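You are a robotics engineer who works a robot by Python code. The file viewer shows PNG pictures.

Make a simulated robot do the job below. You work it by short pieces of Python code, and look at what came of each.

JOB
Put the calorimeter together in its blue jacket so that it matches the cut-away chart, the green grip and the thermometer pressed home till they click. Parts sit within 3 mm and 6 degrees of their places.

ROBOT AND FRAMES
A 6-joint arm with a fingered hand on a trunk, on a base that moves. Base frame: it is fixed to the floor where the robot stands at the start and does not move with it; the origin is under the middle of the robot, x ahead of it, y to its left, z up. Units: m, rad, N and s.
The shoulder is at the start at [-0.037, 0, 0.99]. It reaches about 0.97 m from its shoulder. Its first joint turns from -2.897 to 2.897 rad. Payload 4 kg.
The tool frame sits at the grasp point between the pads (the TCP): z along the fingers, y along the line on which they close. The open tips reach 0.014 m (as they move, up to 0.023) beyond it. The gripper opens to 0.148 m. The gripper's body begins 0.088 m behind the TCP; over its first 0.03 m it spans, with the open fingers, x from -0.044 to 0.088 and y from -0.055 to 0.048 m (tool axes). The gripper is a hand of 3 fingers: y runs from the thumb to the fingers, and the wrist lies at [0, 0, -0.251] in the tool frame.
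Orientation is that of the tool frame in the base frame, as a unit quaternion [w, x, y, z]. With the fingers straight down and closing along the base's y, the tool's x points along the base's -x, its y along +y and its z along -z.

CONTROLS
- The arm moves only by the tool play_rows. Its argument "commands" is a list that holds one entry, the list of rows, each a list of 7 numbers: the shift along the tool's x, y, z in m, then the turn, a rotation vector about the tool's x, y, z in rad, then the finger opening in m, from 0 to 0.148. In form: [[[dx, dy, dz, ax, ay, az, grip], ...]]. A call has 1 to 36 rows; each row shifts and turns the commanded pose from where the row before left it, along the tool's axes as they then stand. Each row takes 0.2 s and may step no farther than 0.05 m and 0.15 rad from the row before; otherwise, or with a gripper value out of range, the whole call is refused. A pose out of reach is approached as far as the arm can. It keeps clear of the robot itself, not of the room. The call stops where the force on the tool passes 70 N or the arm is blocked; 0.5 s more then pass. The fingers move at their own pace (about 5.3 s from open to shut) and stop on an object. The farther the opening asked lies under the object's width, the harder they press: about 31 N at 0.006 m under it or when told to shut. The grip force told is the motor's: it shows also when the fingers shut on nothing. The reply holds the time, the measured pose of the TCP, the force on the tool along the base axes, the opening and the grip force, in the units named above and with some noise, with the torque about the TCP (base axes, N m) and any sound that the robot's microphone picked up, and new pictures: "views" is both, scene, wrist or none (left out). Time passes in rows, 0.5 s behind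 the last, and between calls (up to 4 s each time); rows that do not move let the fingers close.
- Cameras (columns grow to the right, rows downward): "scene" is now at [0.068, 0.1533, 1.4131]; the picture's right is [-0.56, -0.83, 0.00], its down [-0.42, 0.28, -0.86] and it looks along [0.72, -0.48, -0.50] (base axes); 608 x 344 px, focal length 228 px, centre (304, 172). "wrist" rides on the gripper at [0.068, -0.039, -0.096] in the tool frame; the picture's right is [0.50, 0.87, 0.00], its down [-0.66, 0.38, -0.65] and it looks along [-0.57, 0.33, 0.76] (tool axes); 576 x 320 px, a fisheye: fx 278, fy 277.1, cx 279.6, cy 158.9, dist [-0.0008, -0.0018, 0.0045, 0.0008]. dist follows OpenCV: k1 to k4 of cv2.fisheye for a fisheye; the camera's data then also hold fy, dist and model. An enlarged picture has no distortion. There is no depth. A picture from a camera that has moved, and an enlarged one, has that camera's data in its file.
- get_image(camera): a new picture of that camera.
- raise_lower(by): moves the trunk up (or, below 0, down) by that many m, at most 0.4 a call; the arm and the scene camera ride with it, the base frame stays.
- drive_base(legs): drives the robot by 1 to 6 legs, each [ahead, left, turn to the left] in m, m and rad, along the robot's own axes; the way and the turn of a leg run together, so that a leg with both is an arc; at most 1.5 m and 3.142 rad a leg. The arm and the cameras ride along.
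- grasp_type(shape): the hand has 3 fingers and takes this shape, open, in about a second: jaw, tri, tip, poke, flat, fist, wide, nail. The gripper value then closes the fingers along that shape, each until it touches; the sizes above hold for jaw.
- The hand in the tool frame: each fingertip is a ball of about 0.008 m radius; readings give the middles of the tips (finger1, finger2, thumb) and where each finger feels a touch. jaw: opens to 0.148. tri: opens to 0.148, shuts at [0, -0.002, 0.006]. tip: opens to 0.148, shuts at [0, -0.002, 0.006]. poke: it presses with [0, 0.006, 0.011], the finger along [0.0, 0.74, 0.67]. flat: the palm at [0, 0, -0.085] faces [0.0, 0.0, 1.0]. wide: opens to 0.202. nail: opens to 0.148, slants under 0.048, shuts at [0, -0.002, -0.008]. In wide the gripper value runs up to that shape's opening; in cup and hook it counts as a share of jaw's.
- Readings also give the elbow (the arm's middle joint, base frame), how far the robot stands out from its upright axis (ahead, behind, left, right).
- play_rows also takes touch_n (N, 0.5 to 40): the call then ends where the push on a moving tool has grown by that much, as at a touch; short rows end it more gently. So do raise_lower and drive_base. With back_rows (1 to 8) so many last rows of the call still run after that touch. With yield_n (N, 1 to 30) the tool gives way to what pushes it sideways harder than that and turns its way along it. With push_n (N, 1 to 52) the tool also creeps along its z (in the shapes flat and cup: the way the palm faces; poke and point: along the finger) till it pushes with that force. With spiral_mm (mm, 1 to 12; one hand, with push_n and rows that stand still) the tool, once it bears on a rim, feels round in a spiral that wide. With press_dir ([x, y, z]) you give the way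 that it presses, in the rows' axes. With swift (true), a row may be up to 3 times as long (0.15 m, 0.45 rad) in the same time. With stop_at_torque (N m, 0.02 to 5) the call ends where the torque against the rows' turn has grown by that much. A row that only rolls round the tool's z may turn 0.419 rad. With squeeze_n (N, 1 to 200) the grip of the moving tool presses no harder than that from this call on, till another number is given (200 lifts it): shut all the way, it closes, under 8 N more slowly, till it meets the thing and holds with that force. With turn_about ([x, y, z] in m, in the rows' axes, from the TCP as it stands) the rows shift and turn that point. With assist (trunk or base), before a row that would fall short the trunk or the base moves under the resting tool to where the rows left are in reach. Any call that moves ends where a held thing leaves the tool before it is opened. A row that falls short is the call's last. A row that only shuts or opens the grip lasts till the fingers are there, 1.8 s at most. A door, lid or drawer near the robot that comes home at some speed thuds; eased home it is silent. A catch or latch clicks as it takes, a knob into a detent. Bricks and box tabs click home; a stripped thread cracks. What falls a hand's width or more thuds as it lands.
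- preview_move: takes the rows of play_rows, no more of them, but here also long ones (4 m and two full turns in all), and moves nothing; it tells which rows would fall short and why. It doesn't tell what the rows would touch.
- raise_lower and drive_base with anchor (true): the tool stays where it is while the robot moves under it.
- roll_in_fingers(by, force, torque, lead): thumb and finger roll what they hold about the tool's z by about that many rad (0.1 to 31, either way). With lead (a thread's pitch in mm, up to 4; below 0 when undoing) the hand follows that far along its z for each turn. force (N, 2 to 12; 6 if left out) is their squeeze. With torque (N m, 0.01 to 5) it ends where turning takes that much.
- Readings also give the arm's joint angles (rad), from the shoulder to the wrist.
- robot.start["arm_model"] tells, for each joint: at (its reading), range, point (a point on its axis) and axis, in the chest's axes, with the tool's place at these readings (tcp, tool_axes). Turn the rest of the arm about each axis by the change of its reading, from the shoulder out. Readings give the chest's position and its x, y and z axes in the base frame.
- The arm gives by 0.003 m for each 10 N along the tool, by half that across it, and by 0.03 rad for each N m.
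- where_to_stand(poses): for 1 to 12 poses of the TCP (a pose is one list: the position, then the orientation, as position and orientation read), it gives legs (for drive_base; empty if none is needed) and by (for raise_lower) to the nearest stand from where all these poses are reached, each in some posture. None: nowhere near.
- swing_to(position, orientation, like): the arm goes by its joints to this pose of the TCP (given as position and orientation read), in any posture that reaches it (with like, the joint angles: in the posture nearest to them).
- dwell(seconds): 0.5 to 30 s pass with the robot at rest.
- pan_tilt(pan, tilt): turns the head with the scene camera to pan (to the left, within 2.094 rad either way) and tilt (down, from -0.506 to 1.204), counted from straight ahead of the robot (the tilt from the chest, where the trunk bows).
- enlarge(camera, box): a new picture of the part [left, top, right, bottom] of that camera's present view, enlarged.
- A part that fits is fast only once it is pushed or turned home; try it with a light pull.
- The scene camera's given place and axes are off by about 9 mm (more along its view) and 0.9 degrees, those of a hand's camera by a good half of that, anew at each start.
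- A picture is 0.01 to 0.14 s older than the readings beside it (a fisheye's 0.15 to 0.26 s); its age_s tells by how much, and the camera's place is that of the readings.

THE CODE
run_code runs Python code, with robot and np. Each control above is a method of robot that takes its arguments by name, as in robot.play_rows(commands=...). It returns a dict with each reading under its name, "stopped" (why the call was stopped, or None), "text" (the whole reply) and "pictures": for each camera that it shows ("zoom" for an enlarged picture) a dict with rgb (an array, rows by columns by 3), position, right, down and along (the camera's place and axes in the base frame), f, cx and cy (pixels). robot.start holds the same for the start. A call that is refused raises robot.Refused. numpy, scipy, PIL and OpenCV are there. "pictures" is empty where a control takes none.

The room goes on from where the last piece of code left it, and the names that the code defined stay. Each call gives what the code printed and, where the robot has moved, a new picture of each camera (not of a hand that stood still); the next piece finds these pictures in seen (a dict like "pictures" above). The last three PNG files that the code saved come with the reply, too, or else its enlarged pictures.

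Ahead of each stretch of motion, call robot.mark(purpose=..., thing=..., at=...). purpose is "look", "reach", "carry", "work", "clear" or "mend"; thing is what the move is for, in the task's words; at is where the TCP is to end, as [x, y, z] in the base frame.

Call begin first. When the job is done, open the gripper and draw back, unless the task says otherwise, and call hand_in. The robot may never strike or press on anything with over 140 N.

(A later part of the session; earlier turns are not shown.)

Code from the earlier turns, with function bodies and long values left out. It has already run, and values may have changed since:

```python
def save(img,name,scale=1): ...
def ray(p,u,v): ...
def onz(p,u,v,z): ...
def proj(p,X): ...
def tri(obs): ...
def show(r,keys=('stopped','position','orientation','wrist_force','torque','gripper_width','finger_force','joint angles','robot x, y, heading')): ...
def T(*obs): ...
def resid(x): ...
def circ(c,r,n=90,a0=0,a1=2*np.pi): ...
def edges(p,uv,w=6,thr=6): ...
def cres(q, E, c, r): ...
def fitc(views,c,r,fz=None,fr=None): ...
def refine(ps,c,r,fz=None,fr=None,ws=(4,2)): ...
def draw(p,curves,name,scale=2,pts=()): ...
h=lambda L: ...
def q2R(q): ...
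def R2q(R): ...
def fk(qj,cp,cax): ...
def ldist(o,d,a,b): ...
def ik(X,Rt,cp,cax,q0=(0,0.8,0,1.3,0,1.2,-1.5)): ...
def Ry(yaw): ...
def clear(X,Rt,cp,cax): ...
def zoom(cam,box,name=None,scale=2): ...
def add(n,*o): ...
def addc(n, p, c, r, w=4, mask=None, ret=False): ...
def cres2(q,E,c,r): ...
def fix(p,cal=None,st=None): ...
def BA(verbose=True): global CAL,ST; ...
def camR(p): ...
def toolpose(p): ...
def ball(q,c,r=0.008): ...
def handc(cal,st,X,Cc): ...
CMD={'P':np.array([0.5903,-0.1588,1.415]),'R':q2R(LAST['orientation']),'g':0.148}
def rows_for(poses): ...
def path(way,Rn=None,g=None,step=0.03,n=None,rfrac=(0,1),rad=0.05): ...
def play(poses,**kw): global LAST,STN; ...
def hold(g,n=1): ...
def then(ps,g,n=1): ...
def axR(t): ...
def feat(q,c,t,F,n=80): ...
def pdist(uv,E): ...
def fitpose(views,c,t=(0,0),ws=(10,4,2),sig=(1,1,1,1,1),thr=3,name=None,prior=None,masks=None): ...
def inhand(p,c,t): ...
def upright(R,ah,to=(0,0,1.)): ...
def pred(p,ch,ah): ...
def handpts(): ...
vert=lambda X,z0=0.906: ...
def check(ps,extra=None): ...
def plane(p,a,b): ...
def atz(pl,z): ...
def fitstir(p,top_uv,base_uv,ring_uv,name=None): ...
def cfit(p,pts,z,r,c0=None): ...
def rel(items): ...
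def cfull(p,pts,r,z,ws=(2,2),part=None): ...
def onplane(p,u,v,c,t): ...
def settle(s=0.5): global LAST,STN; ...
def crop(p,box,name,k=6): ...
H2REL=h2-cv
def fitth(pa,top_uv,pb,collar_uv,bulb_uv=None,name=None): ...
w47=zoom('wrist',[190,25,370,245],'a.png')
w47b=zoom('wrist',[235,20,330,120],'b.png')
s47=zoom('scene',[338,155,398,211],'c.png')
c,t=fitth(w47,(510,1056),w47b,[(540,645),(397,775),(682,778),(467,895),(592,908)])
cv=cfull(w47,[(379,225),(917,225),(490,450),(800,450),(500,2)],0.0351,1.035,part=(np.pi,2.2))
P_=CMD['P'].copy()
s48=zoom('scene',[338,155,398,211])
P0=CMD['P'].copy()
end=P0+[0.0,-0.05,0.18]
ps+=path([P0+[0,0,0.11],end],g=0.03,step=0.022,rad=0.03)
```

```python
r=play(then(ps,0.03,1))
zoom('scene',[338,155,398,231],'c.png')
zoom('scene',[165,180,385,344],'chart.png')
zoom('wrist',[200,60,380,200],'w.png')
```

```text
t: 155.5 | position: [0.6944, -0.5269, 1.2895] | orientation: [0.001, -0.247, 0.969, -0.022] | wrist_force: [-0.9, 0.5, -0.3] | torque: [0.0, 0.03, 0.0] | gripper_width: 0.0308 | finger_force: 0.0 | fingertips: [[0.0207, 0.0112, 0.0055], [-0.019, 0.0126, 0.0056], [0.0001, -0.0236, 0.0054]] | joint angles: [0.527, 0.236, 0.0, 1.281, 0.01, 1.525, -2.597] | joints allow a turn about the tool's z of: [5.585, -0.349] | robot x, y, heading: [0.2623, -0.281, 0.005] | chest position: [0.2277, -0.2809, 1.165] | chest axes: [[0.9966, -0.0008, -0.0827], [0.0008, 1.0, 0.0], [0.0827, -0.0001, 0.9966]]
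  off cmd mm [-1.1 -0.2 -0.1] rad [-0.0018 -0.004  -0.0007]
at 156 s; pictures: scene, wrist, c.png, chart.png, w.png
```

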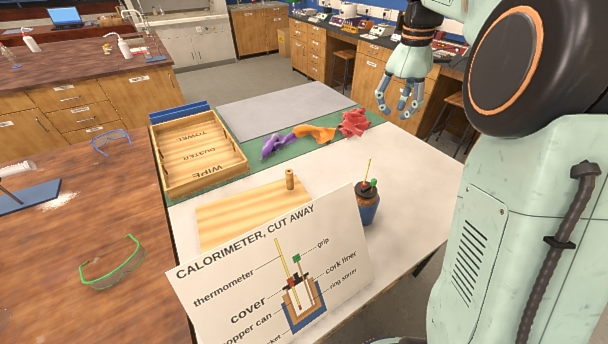

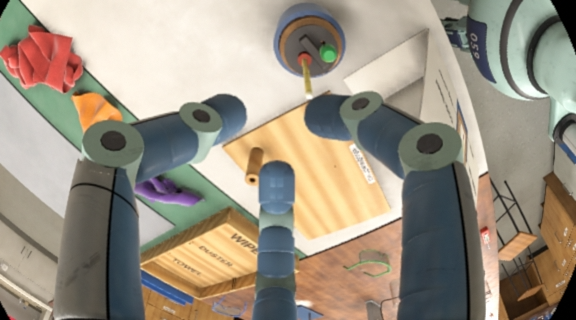

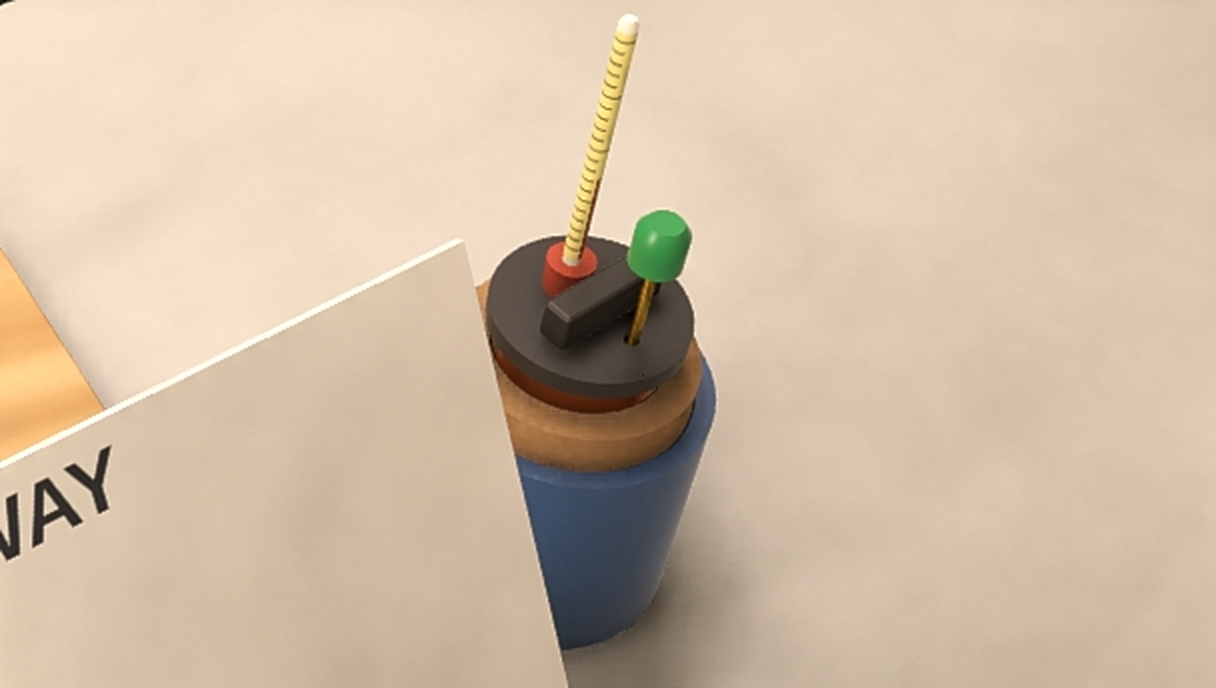

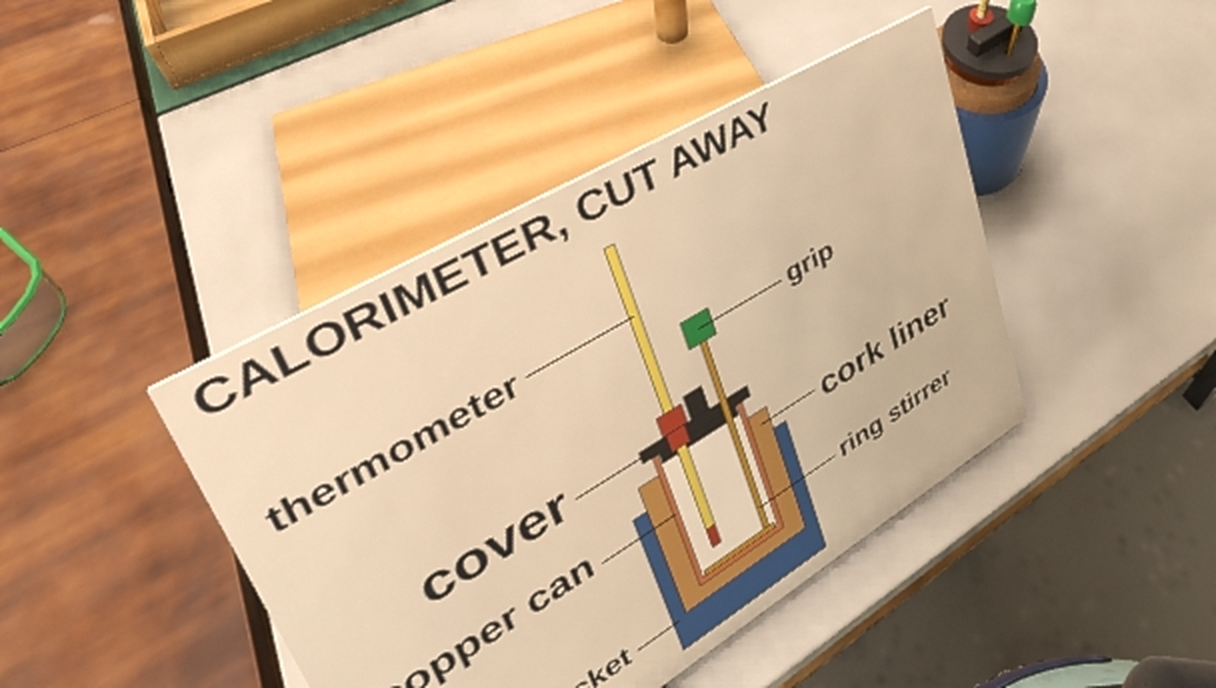

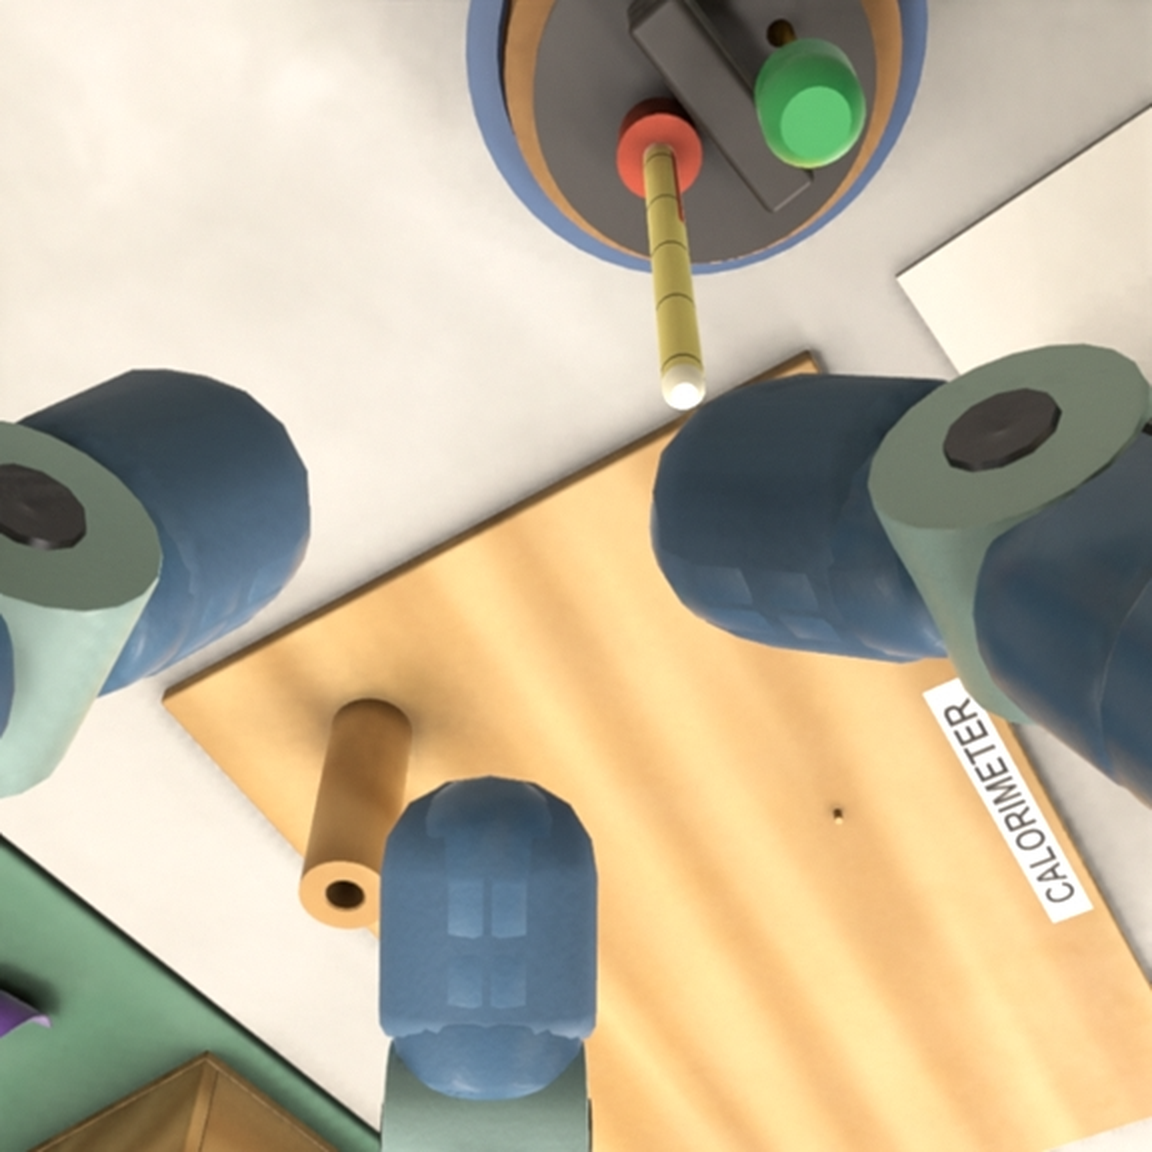

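```python
pz=zoom('scene',[345,172,391,212],'c.png')
pw=zoom('wrist',[262,0,362,100],'w.png')
```

```text
at 156 s; pictures: c.png, w.png
```

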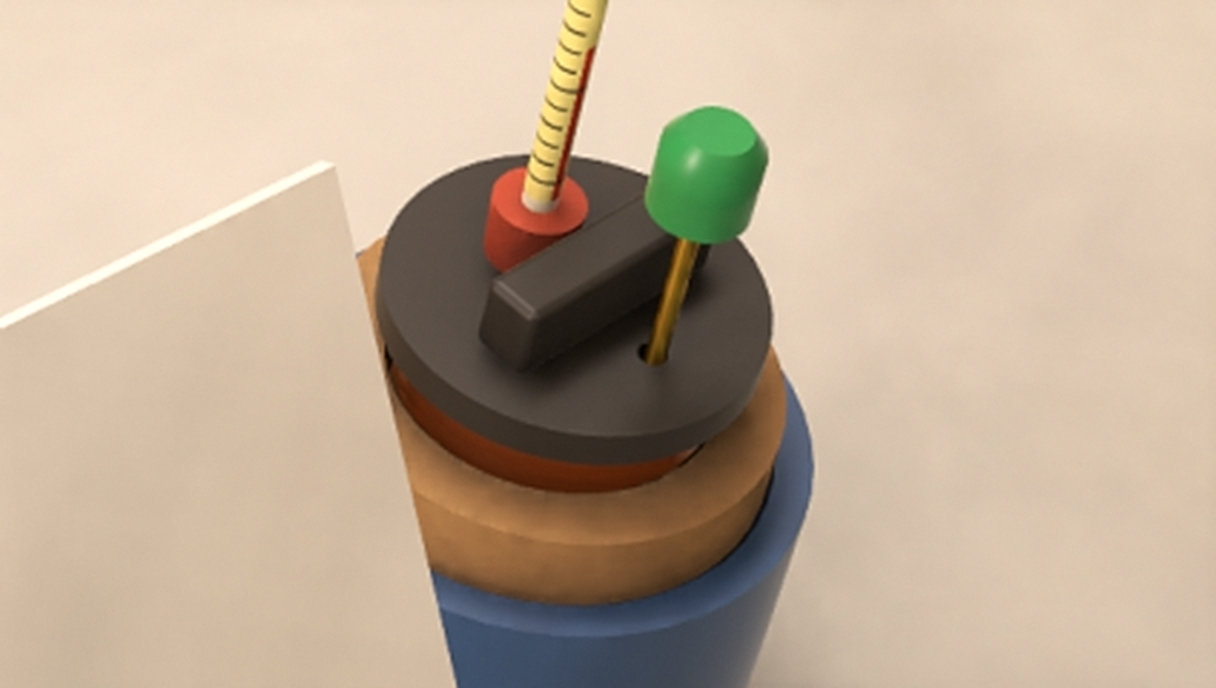

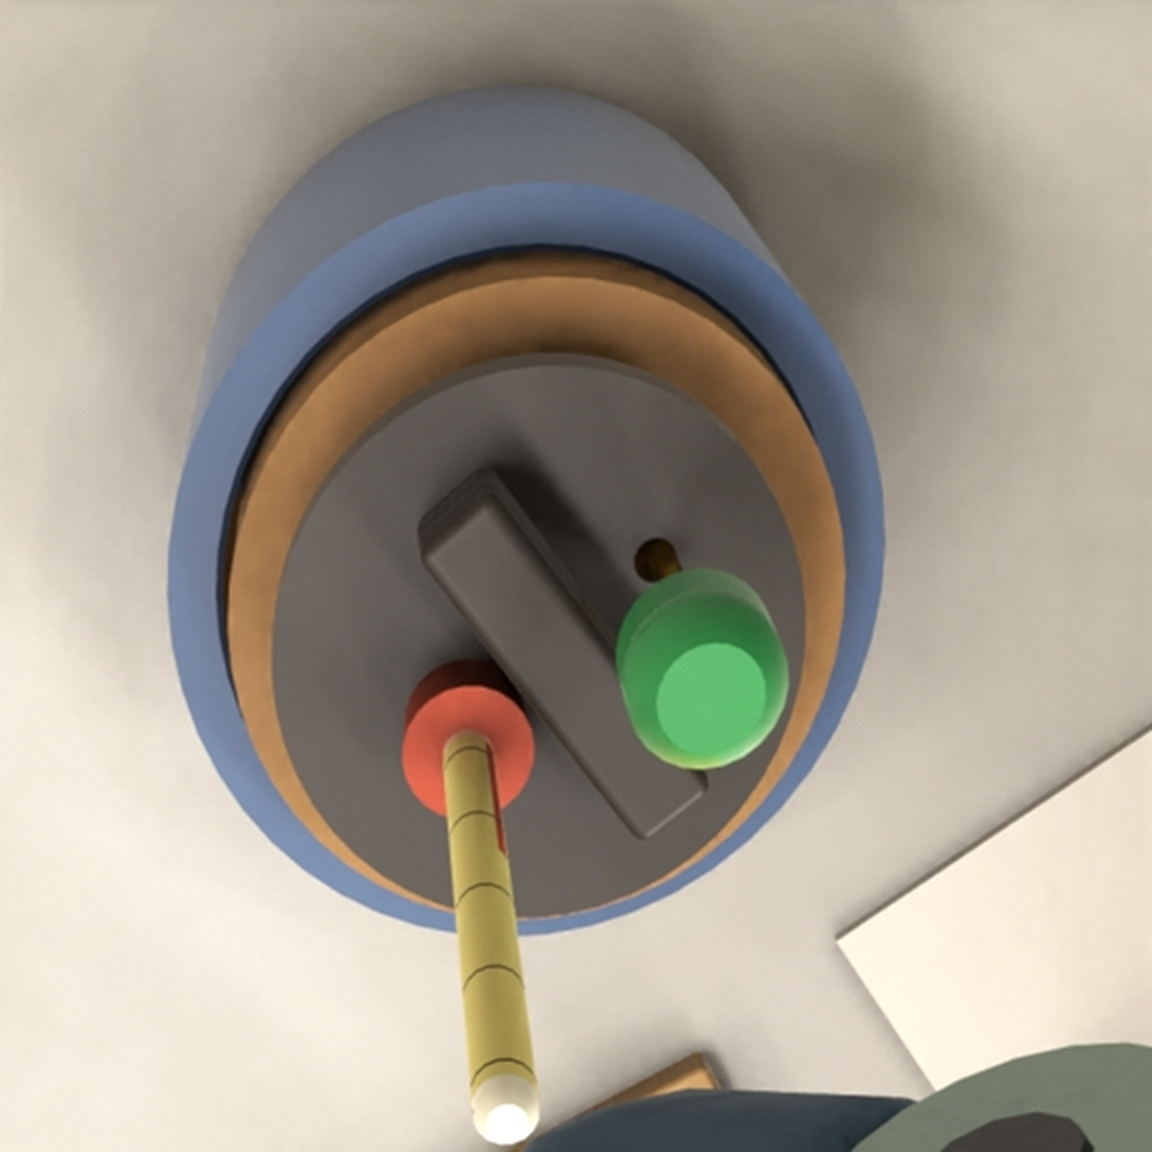

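```python
from scipy.optimize import least_squares
def rays(p,pts):
    q=fix(p);pts=np.array(pts,float)/2
    d=np.array(q['along'])+((pts[:,:1]-q['cx'])/q['f'])*np.array(q['right'])+((pts[:,1:]-q['cy'])/q['f'])*np.array(q['down'])
    return np.array(q['position']),d
def circ(obs,z0,r0):
    def res(x):
        o=[]
        for p,pts in obs:
            c,d=rays(p,pts);X=c+d*((x[2]-c[2])/d[:,2:]);o+=list(np.linalg.norm(X[:,:2]-x[:2],axis=1)-x[3])
        return np.array(o)*1000
    s=least_squares(res,[0.685,-0.48,z0,r0]);return s.x.round(4),np.abs(s.fun).max().round(2)
print('jacket',circ([(pz,[(445,612),(520,632),(600,636),(700,610),(770,560),(812,480),(800,405)]),(pw,[(168,570),(200,425),(320,265),(550,182),(720,235),(850,380),(885,530),(830,745),(700,880),(540,935),(350,895),(210,740)])],0.9985,0.04))
print('liner',circ([(pz,[(420,497),(500,535),(590,546),(690,525),(760,470),(786,405),(775,352)]),(pw,[(229,610),(270,455),(400,318),(560,276),(720,335),(820,470),(846,590),(790,780),(280,795),(360,875)])],1.0155,0.035))
print('cover',circ([(pz,[(381,270),(410,200),(490,158),(620,168),(745,250),(772,320),(740,392),(680,427),(600,435),(500,412),(420,355)]),(pw,[(274,640),(310,510),(420,400),(560,365),(700,420),(790,550),(805,630),(770,770),(660,880),(560,915),(400,885),(310,780)])],1.0346,0.03))
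def tri(a,b):
    c1,d1=rays(pz,[a]);c2,d2=rays(pw,[b]);t=np.linalg.lstsq(np.c_[d1[0],-d2[0]],c2-c1,rcond=None)[0]
    A,B=c1+t[0]*d1[0],c2+t[1]*d2[0];return ((A+B)/2).round(4),round(np.linalg.norm(A-B)*1000,1)
print('grip top',tri((720,131),(711,698)),'rod at hole',tri((655,358),(662,562)),'collar',tri((539,204),(468,750)))
```

```text
jacket (array([ 0.6842, -0.481 ,  0.9976,  0.0507]), np.float64(1.85))
liner (array([ 0.6837, -0.4806,  1.0134,  0.0425]), np.float64(1.48))
cover (array([ 0.6839, -0.4822,  1.0335,  0.0349]), np.float64(1.53))
grip top (array([ 0.6642, -0.4855,  1.0908]), np.float64(1.1)) rod at hole (array([ 0.6642, -0.4851,  1.0336]), np.float64(0.8)) collar (array([ 0.6958, -0.4801,  1.0456]), np.float64(1.3))
at 156 s; pictures: none, as the robot has not moved
```

Request:
hand_in()

```text
Handed in.
```

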